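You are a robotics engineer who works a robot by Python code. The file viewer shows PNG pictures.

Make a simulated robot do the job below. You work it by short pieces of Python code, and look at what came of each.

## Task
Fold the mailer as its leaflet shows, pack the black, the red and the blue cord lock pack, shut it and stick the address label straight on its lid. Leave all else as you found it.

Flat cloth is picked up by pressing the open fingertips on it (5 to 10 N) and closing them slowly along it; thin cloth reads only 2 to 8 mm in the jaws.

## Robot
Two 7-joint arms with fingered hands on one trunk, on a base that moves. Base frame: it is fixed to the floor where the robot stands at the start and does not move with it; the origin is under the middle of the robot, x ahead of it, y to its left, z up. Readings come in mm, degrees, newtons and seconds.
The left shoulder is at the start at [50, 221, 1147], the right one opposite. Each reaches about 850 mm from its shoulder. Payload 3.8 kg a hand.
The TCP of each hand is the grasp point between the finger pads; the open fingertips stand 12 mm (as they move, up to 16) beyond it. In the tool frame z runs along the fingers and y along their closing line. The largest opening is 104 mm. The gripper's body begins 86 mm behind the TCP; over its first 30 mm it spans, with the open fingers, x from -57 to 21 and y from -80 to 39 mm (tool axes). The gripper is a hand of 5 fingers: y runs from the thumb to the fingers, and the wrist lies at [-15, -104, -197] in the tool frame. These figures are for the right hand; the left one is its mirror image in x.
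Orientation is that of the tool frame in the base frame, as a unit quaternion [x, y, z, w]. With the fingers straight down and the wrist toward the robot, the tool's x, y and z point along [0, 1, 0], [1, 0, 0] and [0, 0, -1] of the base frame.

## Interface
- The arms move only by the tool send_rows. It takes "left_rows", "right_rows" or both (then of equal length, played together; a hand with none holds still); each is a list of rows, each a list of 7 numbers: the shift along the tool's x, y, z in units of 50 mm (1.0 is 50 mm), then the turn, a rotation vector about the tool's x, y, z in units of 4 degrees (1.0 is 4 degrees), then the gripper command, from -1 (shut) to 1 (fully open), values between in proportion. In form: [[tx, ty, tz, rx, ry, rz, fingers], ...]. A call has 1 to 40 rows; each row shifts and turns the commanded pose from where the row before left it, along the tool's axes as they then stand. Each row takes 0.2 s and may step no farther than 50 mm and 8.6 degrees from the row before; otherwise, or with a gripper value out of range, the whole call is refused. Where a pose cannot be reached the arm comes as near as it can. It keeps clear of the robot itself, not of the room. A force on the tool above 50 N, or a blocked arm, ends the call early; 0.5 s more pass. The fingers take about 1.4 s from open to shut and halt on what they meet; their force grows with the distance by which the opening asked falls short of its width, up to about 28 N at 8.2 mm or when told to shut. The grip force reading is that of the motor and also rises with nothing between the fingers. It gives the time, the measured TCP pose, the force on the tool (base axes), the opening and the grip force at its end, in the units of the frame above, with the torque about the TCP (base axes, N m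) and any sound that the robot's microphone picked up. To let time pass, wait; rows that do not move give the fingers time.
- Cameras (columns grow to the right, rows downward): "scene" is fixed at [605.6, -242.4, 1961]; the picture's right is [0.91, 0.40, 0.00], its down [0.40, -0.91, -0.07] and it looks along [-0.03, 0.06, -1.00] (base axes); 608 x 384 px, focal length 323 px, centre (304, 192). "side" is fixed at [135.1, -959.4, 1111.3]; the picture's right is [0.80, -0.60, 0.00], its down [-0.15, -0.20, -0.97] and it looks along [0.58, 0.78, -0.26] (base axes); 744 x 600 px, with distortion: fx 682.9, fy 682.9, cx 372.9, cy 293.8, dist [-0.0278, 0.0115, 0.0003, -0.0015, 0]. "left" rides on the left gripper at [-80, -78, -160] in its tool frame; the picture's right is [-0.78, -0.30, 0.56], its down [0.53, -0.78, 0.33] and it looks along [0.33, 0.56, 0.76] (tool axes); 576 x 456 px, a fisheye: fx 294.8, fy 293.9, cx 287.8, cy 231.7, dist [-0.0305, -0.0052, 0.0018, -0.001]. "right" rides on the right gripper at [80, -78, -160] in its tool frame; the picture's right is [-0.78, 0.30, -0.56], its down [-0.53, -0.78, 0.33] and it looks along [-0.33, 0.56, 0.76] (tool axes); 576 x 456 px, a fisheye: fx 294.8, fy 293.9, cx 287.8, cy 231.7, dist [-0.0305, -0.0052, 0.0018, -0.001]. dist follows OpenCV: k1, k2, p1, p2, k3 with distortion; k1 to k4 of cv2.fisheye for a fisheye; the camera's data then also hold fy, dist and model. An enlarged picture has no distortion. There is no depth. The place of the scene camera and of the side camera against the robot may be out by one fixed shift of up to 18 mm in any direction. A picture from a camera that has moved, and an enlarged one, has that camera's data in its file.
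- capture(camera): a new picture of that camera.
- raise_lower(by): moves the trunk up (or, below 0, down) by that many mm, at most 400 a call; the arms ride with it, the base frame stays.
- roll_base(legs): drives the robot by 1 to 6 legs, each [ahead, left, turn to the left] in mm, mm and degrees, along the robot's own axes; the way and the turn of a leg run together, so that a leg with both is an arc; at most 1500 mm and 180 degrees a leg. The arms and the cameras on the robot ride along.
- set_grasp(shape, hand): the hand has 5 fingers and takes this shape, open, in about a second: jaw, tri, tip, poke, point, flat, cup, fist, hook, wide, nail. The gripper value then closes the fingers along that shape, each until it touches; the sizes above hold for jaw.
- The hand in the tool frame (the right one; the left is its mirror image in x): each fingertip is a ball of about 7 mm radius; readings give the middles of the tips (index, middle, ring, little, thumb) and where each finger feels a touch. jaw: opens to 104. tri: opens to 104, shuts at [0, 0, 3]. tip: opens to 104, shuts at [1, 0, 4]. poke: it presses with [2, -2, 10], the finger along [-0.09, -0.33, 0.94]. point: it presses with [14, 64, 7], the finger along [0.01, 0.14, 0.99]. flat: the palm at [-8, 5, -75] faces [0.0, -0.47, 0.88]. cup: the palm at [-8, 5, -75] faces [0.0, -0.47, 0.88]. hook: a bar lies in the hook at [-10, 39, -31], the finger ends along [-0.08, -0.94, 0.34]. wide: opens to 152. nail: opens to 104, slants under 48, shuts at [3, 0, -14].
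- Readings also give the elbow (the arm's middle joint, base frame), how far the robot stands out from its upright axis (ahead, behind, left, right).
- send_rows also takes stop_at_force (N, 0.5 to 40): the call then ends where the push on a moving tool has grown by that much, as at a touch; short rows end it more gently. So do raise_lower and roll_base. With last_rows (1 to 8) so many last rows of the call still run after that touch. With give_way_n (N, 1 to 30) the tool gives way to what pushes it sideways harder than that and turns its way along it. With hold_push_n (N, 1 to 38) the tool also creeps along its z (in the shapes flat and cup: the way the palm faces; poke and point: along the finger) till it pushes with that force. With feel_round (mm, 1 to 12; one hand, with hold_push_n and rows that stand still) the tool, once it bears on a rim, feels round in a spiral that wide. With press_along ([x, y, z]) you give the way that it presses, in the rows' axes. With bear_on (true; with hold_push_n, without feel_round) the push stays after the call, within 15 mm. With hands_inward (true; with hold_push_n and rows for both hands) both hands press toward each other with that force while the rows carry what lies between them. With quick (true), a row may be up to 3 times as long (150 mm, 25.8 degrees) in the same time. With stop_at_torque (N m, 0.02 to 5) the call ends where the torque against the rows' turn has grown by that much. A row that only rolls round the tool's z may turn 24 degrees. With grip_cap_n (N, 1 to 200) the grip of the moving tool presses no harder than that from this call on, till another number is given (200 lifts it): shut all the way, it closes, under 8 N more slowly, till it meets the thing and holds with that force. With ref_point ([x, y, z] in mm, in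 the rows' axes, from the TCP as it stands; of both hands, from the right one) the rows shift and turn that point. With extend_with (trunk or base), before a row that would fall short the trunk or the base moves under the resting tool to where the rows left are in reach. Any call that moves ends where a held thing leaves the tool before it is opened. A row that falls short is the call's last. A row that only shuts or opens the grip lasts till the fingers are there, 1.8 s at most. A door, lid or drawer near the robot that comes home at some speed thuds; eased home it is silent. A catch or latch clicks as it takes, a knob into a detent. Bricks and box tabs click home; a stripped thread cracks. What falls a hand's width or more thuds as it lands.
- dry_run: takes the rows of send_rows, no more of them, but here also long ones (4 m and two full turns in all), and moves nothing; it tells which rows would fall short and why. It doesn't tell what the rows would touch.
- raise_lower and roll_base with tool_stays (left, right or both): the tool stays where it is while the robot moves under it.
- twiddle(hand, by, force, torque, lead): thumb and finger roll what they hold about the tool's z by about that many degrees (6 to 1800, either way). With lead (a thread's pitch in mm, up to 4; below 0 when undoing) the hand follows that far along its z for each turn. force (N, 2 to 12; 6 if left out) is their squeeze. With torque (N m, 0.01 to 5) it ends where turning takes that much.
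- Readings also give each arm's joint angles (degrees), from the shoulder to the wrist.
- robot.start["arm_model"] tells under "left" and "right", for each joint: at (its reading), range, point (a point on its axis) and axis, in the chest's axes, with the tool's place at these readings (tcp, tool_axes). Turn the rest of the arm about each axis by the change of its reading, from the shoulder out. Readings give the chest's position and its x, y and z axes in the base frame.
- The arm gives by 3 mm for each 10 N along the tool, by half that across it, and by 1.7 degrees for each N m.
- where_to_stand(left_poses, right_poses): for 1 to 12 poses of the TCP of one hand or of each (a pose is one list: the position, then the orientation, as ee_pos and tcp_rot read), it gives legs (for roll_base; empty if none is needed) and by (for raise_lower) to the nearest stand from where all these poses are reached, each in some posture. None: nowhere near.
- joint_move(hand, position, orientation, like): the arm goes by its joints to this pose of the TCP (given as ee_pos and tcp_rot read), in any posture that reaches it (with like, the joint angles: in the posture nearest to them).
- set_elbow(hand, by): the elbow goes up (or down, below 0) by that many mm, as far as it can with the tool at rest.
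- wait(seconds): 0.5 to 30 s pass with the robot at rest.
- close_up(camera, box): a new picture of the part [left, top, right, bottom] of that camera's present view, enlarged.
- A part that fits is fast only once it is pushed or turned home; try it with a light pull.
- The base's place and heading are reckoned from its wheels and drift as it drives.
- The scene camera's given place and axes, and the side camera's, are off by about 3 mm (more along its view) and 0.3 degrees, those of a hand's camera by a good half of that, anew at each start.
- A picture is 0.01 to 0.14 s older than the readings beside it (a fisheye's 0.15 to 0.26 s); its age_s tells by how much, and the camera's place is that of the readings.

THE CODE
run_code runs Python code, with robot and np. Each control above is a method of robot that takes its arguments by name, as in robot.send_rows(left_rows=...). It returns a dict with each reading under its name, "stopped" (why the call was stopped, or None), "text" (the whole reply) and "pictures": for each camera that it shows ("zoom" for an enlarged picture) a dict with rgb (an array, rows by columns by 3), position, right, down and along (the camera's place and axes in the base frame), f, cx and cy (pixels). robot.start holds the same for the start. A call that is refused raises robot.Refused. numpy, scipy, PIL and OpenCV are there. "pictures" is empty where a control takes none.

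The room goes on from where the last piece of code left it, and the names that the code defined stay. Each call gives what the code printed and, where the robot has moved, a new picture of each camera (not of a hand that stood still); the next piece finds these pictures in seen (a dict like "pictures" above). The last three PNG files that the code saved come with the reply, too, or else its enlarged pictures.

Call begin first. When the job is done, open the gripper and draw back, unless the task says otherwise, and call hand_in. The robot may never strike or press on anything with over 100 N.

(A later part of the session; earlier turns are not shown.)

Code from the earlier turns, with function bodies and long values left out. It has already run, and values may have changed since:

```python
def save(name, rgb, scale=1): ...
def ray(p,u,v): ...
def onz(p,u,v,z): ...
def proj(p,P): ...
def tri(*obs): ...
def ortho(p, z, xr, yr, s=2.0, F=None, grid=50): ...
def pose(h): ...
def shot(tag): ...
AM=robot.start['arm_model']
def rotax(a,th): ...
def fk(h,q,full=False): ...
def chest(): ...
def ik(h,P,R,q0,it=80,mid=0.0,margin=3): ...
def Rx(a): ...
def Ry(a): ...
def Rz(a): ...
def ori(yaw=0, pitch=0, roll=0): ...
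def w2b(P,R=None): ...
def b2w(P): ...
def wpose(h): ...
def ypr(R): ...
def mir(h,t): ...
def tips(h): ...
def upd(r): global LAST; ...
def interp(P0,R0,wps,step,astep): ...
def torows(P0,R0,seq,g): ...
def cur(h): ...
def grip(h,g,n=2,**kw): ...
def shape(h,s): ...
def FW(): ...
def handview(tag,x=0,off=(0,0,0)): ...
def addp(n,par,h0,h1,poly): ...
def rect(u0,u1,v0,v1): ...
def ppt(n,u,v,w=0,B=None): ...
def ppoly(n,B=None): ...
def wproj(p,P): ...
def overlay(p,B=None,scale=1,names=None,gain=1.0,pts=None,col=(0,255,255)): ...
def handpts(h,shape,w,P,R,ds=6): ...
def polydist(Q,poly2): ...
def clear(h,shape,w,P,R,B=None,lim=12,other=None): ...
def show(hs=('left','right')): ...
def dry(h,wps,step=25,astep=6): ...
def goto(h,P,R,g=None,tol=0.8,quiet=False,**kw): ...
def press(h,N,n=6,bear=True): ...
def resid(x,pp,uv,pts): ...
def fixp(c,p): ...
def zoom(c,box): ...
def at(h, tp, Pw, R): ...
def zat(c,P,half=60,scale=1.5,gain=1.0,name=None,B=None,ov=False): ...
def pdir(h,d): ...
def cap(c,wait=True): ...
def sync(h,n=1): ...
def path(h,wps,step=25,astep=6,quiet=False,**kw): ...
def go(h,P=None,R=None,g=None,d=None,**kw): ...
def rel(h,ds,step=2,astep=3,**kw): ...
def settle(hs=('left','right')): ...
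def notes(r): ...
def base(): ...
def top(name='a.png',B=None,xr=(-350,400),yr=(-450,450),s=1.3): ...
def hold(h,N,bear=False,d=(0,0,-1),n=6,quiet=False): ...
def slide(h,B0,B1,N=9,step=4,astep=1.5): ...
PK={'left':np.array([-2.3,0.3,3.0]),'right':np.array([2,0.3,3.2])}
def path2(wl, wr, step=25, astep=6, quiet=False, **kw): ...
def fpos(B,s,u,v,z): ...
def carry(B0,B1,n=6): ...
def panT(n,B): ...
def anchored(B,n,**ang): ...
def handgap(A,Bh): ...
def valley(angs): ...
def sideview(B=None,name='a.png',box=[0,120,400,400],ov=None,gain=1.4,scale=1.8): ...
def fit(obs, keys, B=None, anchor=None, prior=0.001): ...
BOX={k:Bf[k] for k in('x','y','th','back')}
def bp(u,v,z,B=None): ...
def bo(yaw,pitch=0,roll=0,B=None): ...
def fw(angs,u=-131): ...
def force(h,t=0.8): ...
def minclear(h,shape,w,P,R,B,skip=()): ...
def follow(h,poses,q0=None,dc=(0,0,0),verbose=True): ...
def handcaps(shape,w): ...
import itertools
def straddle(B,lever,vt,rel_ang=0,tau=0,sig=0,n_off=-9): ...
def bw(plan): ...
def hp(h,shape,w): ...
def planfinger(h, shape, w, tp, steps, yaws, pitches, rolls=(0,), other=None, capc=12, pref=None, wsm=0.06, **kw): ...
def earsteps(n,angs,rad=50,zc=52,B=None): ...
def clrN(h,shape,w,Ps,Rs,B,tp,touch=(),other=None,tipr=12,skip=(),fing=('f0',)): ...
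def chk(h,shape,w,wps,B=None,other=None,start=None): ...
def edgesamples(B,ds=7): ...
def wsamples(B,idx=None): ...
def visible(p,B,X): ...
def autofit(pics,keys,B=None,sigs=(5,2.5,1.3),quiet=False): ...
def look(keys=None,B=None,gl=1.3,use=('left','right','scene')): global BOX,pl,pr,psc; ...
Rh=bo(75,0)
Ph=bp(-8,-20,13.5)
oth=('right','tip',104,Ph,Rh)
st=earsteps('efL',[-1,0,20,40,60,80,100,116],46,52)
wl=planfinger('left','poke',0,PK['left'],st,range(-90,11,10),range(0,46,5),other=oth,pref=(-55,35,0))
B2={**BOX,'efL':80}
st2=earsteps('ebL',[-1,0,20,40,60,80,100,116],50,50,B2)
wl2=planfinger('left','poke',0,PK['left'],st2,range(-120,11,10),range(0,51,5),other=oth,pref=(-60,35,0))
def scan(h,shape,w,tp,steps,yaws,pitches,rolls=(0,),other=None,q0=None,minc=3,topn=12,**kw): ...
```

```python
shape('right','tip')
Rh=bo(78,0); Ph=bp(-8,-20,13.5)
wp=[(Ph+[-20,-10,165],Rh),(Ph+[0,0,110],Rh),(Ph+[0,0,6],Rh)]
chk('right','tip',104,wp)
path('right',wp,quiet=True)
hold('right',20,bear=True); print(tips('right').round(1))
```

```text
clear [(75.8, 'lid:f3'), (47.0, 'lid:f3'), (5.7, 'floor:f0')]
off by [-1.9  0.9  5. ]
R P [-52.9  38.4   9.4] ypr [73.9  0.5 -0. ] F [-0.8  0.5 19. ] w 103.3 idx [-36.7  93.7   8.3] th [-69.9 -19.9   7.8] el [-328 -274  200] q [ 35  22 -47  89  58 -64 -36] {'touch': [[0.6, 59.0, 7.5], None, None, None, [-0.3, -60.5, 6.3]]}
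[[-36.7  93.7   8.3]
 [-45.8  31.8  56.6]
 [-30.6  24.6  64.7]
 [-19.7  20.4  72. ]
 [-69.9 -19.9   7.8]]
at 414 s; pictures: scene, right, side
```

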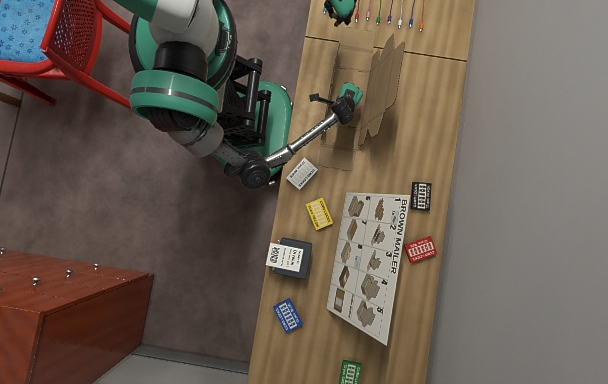

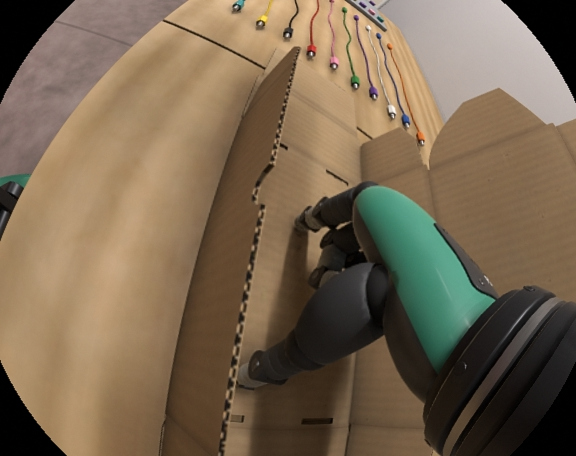

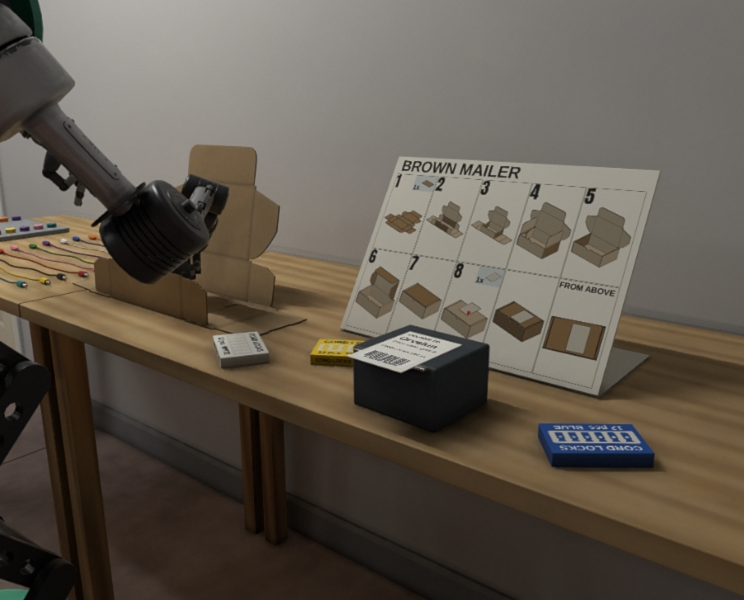

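```python
oth=('right','tip',104,*wpose('right'))
def earwps(h,n,angs,R,rad=46,zc=50,B=None):
    return [(at(h,PK[h],s[0],R if not isinstance(R,list) else R[i]),R if not isinstance(R,list) else R[i]) for i,s in enumerate(earsteps(n,angs,rad,zc,B))]
R=bo(-55,38)
w=earwps('left','efL',[-1,0,15,30,45,60],R,46,48)
pre=[(w[0][0]+[-25,10,70],R),(w[0][0]+[-8,0,0],R)]
chk('left','poke',0,pre,other=oth)
path('left',pre,quiet=True)
for k in range(1,6):
    path('left',[w[k]],step=6,quiet=True); print(k,force('left',0.5),tips('left')[0].round(1),force('right',0.5))
look(['x','y','th','front','efL'],{**BOX,'efL':58})
```

```text
clear [(58.5, 'efL:f0'), (16.4, 'efL:f0')]
1 [-0.2  0.1  0. ] [-108.3  220.2   47.4] [-0.2 -1.4 20. ]
2 [-0.5  0.6  0.5] [-96.1 217.4  46.8] [-0.4  0.  20.3]
3 [-1.2 -0.4  0.4] [-86.9 219.1  46. ] [-0.6  0.3 20.7]
off by [-2.   4.9  0.8]
4 [-0.9  0.5  0.1] [-76.2 212.9  45.6] [ 2.9 -1.1 20. ]
5 [-1.5  1.9  0.5] [-65.9 199.1  46.9] [ 1.8 -2.7 21. ]
{'x': -39.9, 'y': 54.3, 'th': -5.2, 'front': 94.1, 'efL': 55.1}
at 434 s; pictures: scene, right, left, side, a.png, b.png, c.png
```

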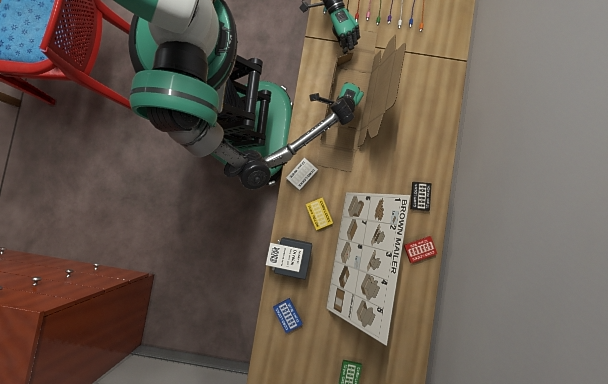

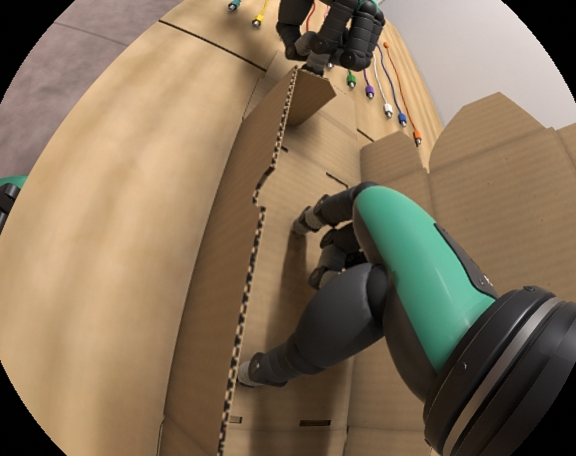

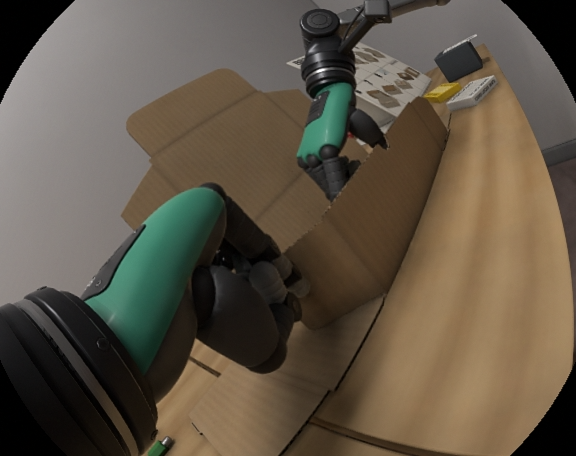

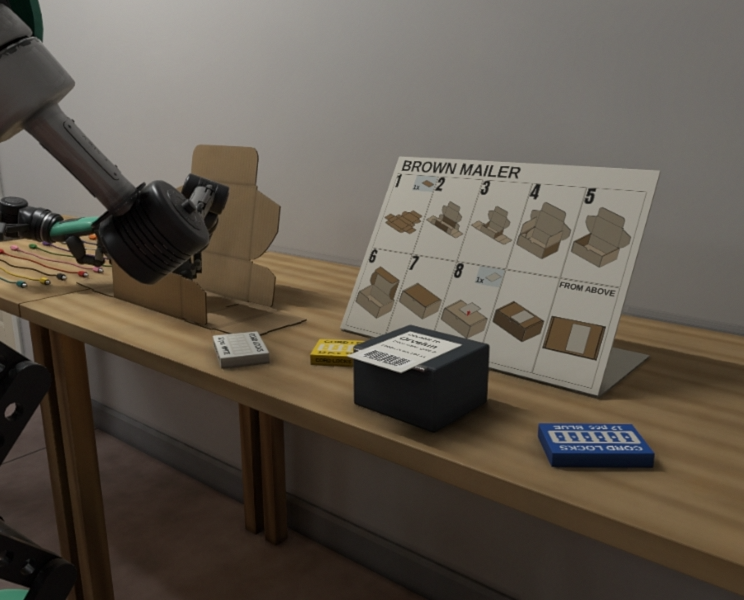

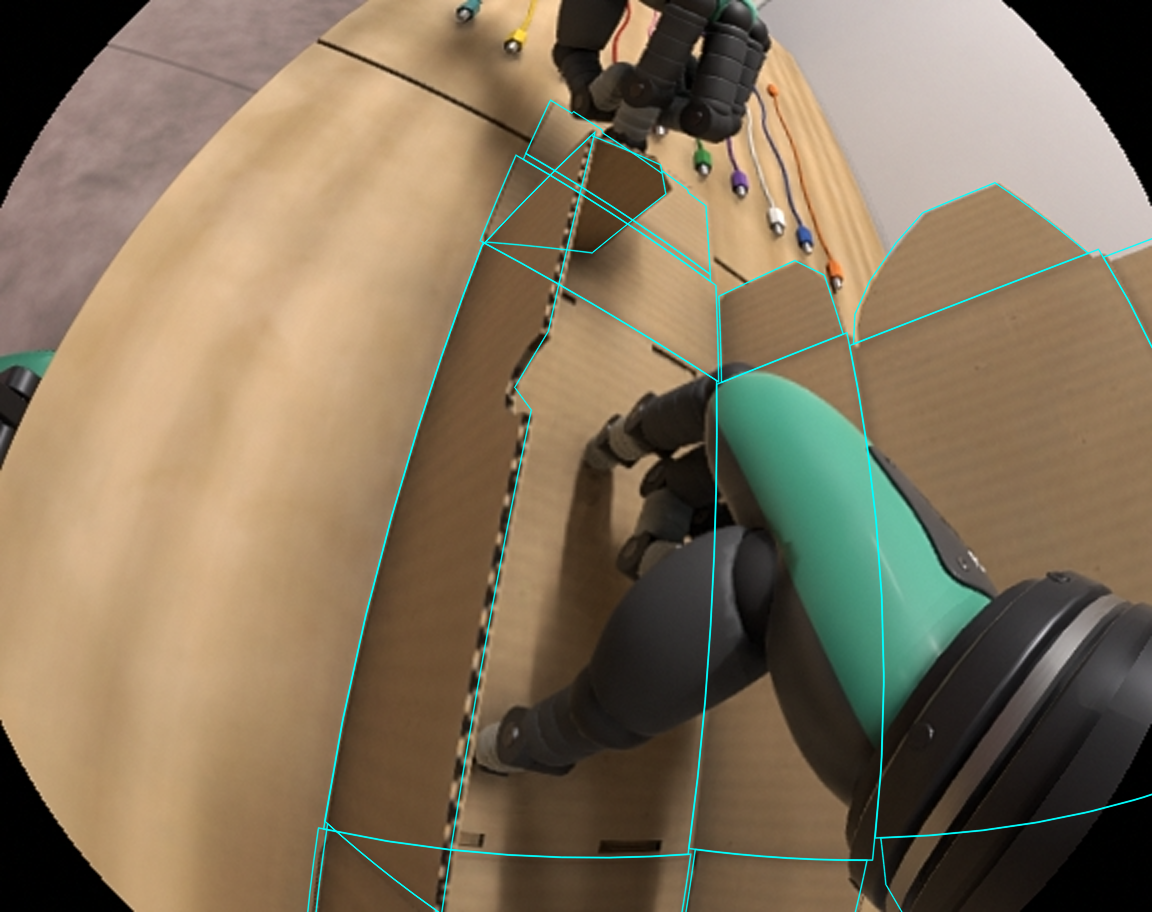

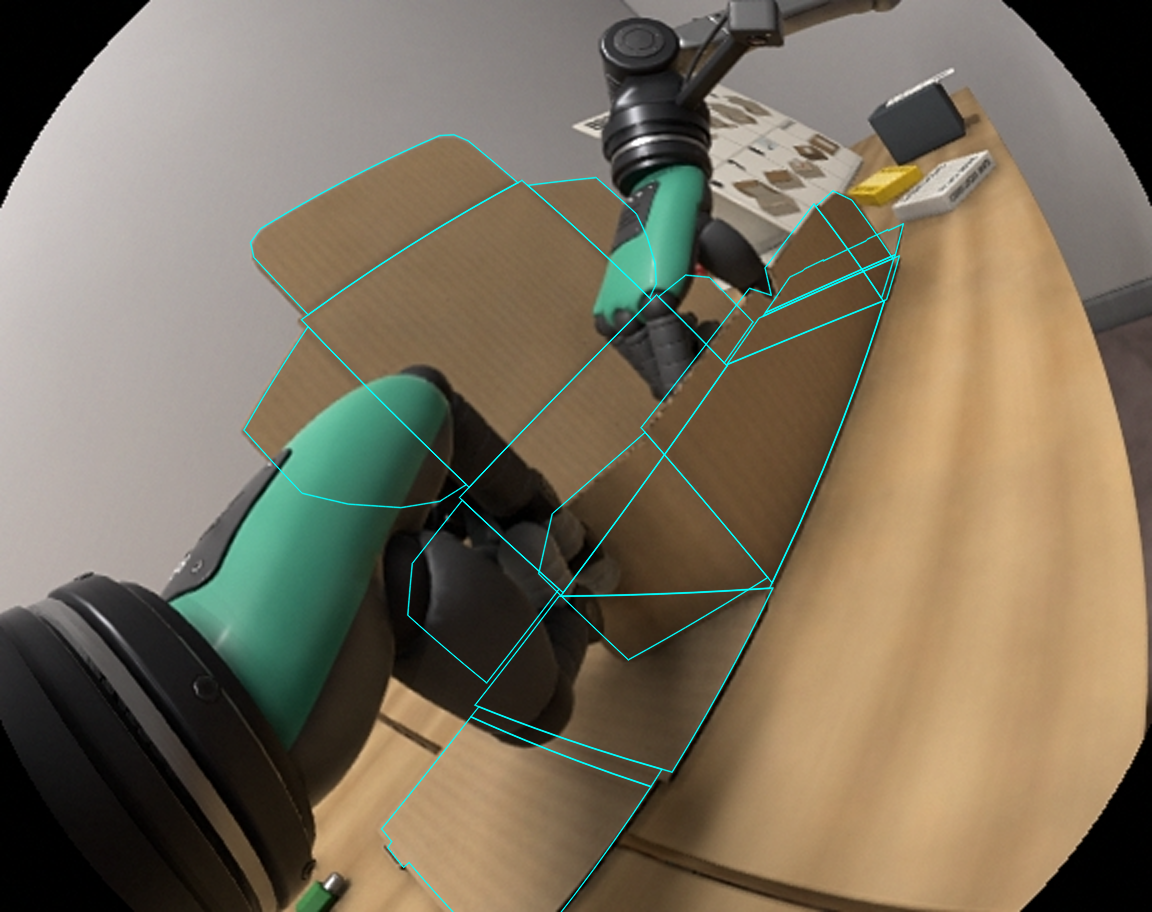

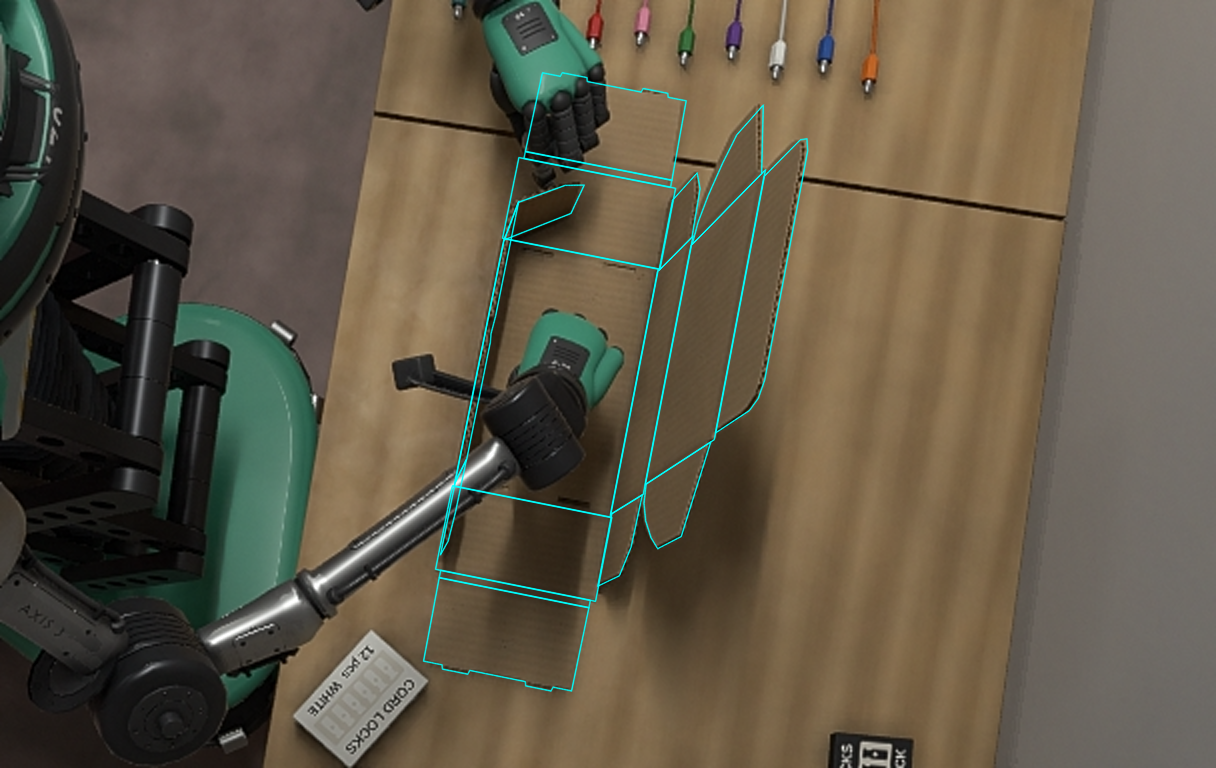

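```python
R=bo(-60,38)
w=earwps('left','efL',[70,85,100,110,119],R,46,48)
for k in range(len(w)):
    path('left',[w[k]],step=6,quiet=True)
    print(k,force('left',0.5),tips('left')[0].round(1))
look(['x','y','th','front','efL'],{**BOX,'efL':114})
```

```text
0 [-0.4  1.3 -0.5] [-53.  187.8  45.8]
1 [-0.6  0.9 -0.4] [-49.6 176.3  45.6]
2 [0.9 1.3 0.8] [-48.8 164.3  46. ]
3 [0.5 1.2 0.6] [-49.7 155.8  45.8]
4 [ 0.   0.7 -0.1] [-50.1 149.4  45.9]
{'x': -40.0, 'y': 55.0, 'th': -5.2, 'front': 92.8, 'efL': 120.2}
at 448 s; pictures: scene, left, side, a.png, b.png, c.png
```

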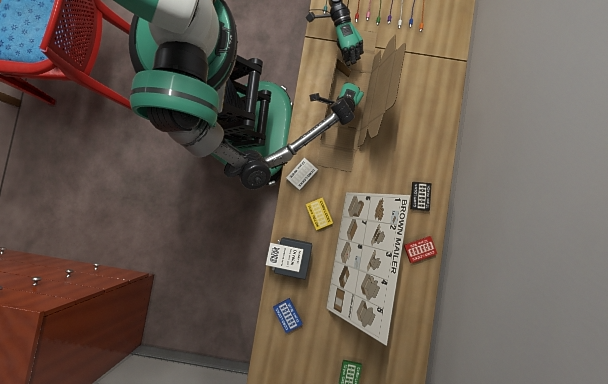

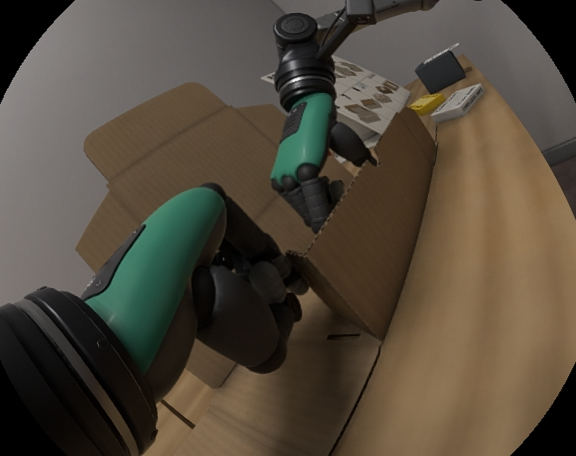

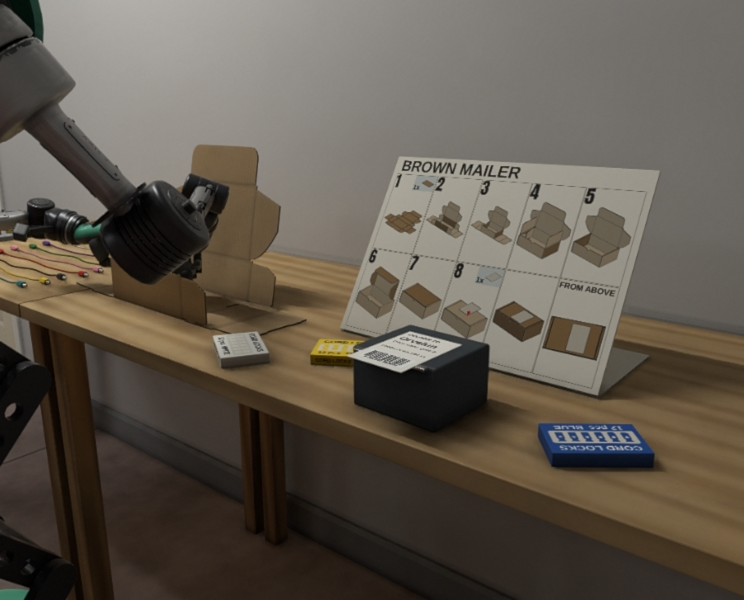

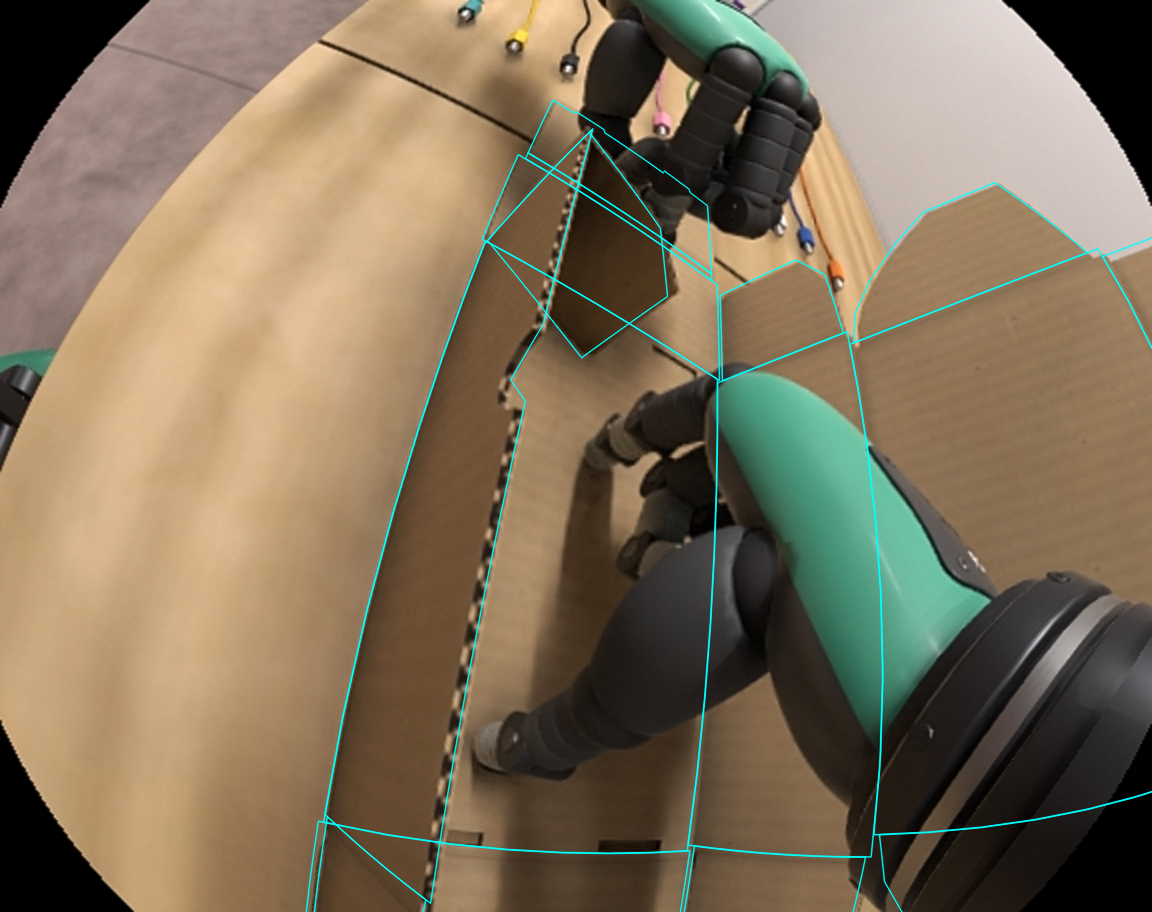

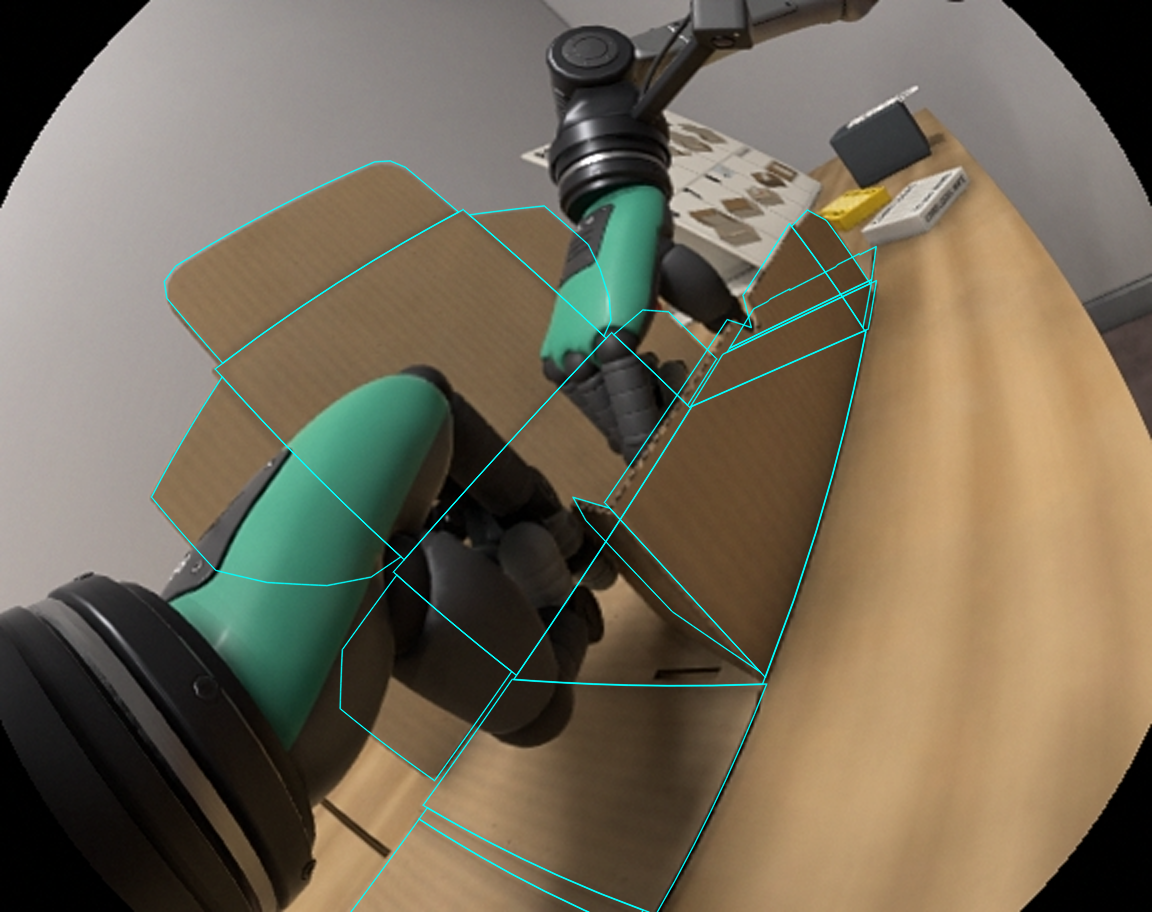

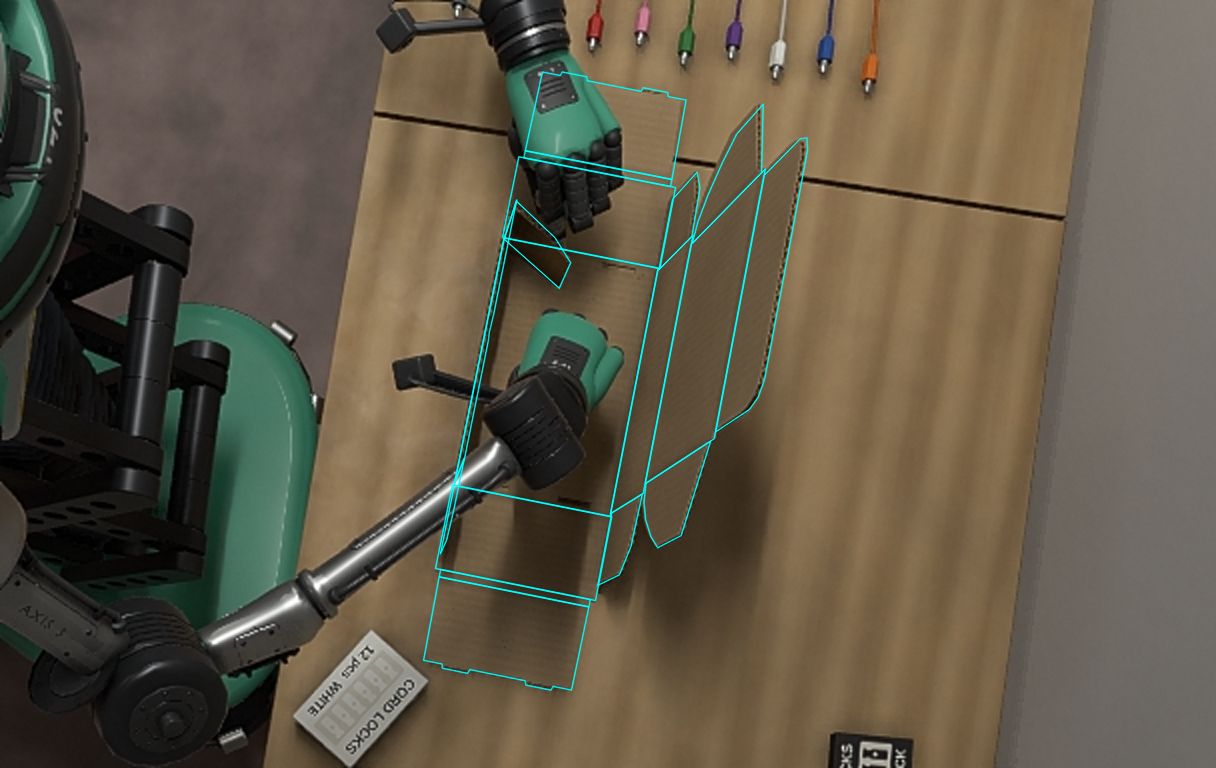

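```python
P,R=cur('left')
path('left',[(P+[3,30,0],R),(P+[0,90,10],R),(P+[0,130,30],R)],step=10,quiet=True)
look(['x','y','th','front','back','efL'],{**BOX,'efL':86})
```

```text
{'x': -39.1, 'y': 54.2, 'th': -5.1, 'front': 89.5, 'back': 79.5, 'efL': 94.6}
at 456 s; pictures: scene, left, side, a.png, b.png, c.png
```

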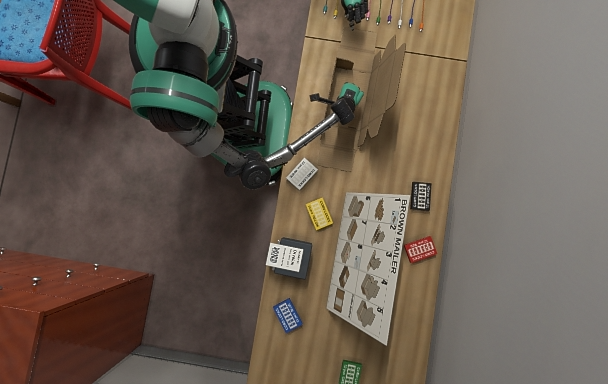

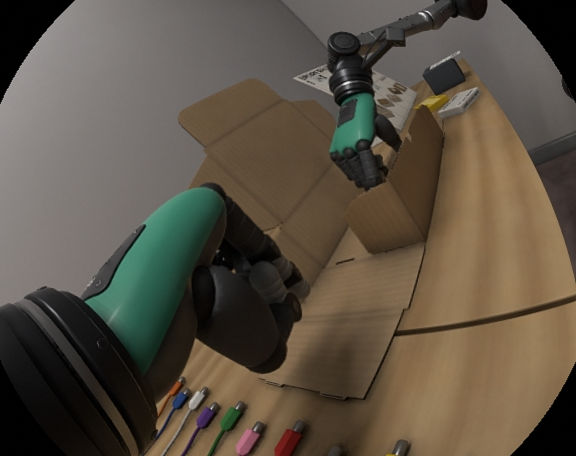

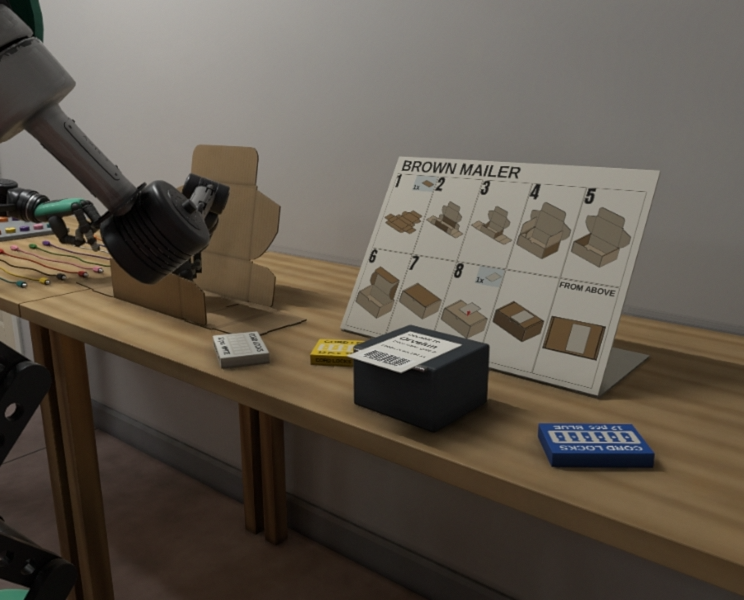

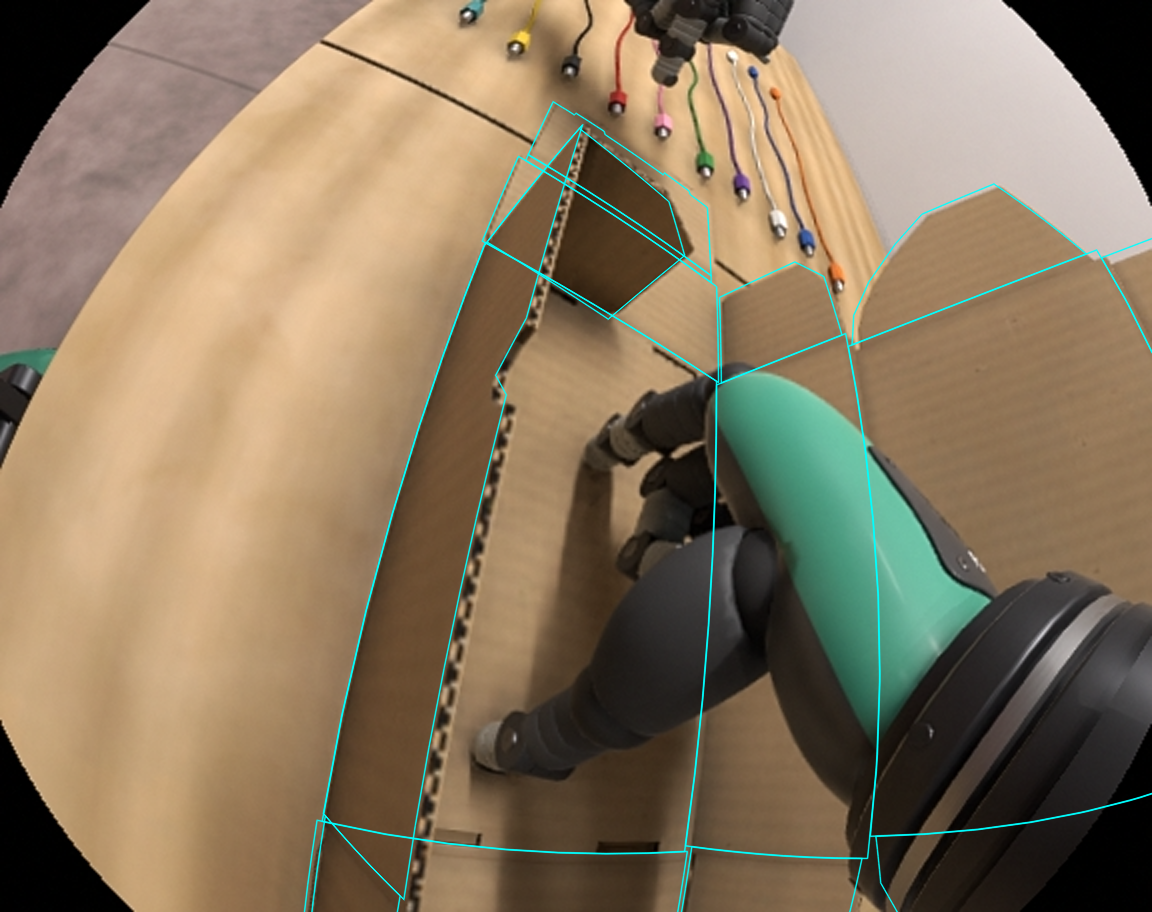

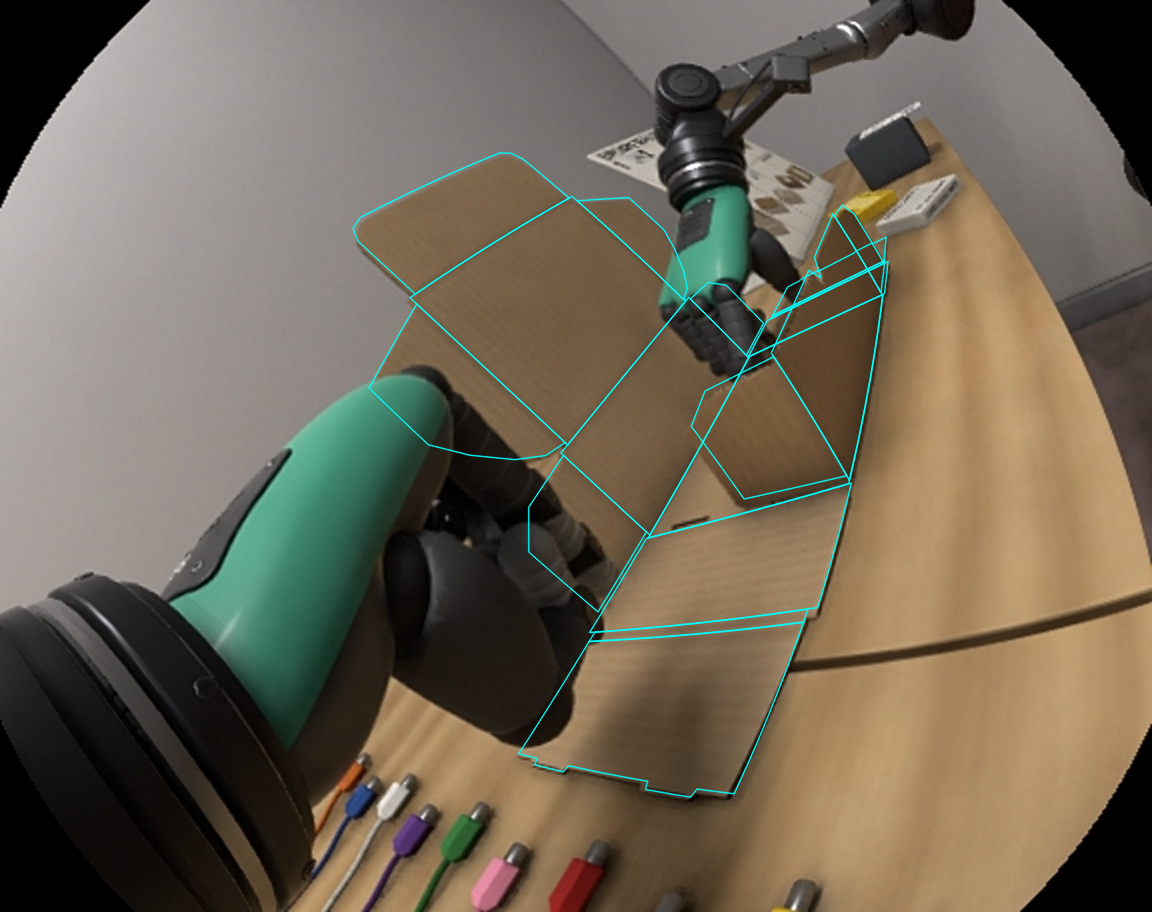

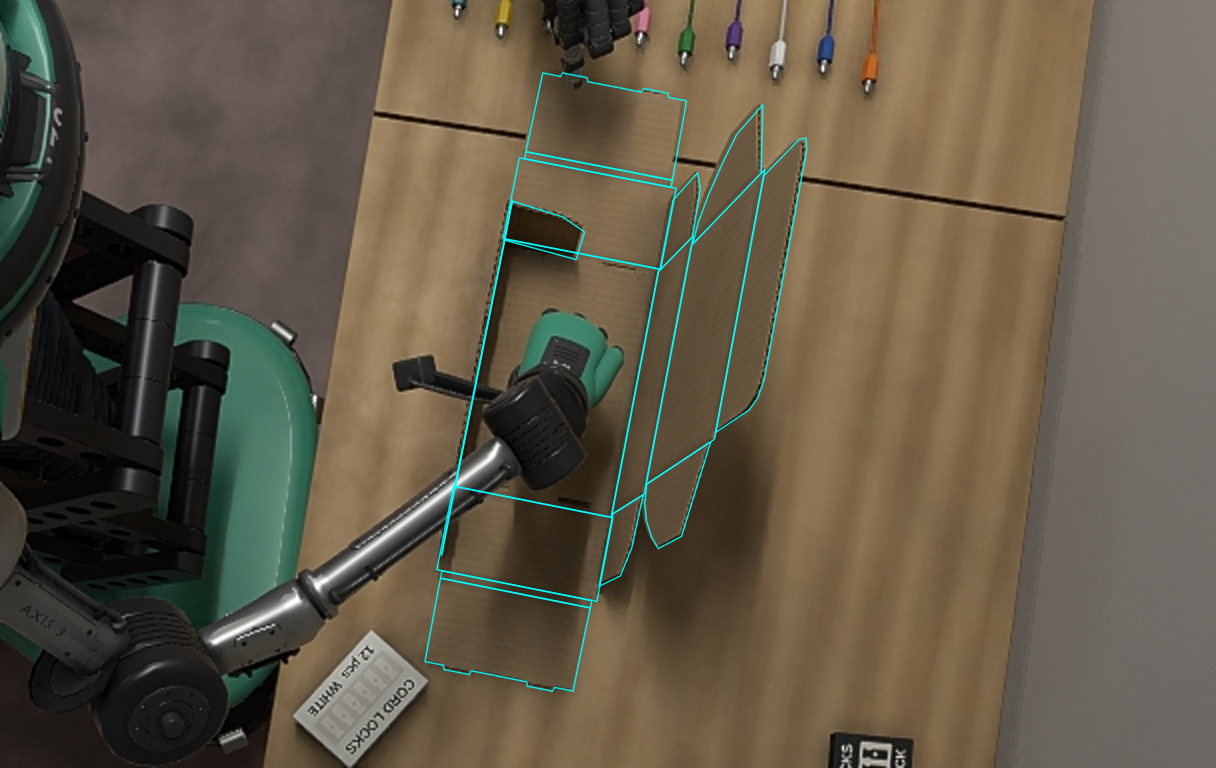

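```python
BOX['front']=91
oth=('right','tip',104,*wpose('right'))
R=bo(-60,40)
w=earwps('left','ebL',[-1,0,15,30,45,60],R,50,48)
pre=[(w[0][0]+[5,75,12],R),(w[0][0]+[8,25,3],R),(w[0][0],R)]
if chk('left','poke',0,pre,other=oth)>2:
    path('left',pre,step=15,quiet=True)
    for k in range(1,6):
        path('left',[w[k]],step=6,quiet=True); print(k,force('left',0.5),tips('left')[0].round(1))
    look(['x','y','th','front','back','efL','ebL'],{**BOX,'ebL':55})
```

```text
clear [(39.6, 'table:t'), (18.8, 'ebL:f0'), (3.7, 'ebL:t')]
1 [ 1.2 -0.4 -0.2] [ 61.4 205.2  45.3]
2 [ 1.2 -0.5 -0.3] [ 49.3 207.4  47. ]
3 [1.1 1.6 0.3] [ 34.4 205.3  47.5]
4 [ 1.3 -0.2 -0.2] [ 24.8 200.6  51.2]
5 [-0.1  0.6  0.1] [ 13.3 192.7  54.4]
{'x': -39.2, 'y': 51.9, 'th': -4.8, 'front': 89.3, 'back': 90.9, 'efL': 89.1, 'ebL': 48.9}
at 473 s; pictures: scene, left, side, a.png, b.png, c.png
```

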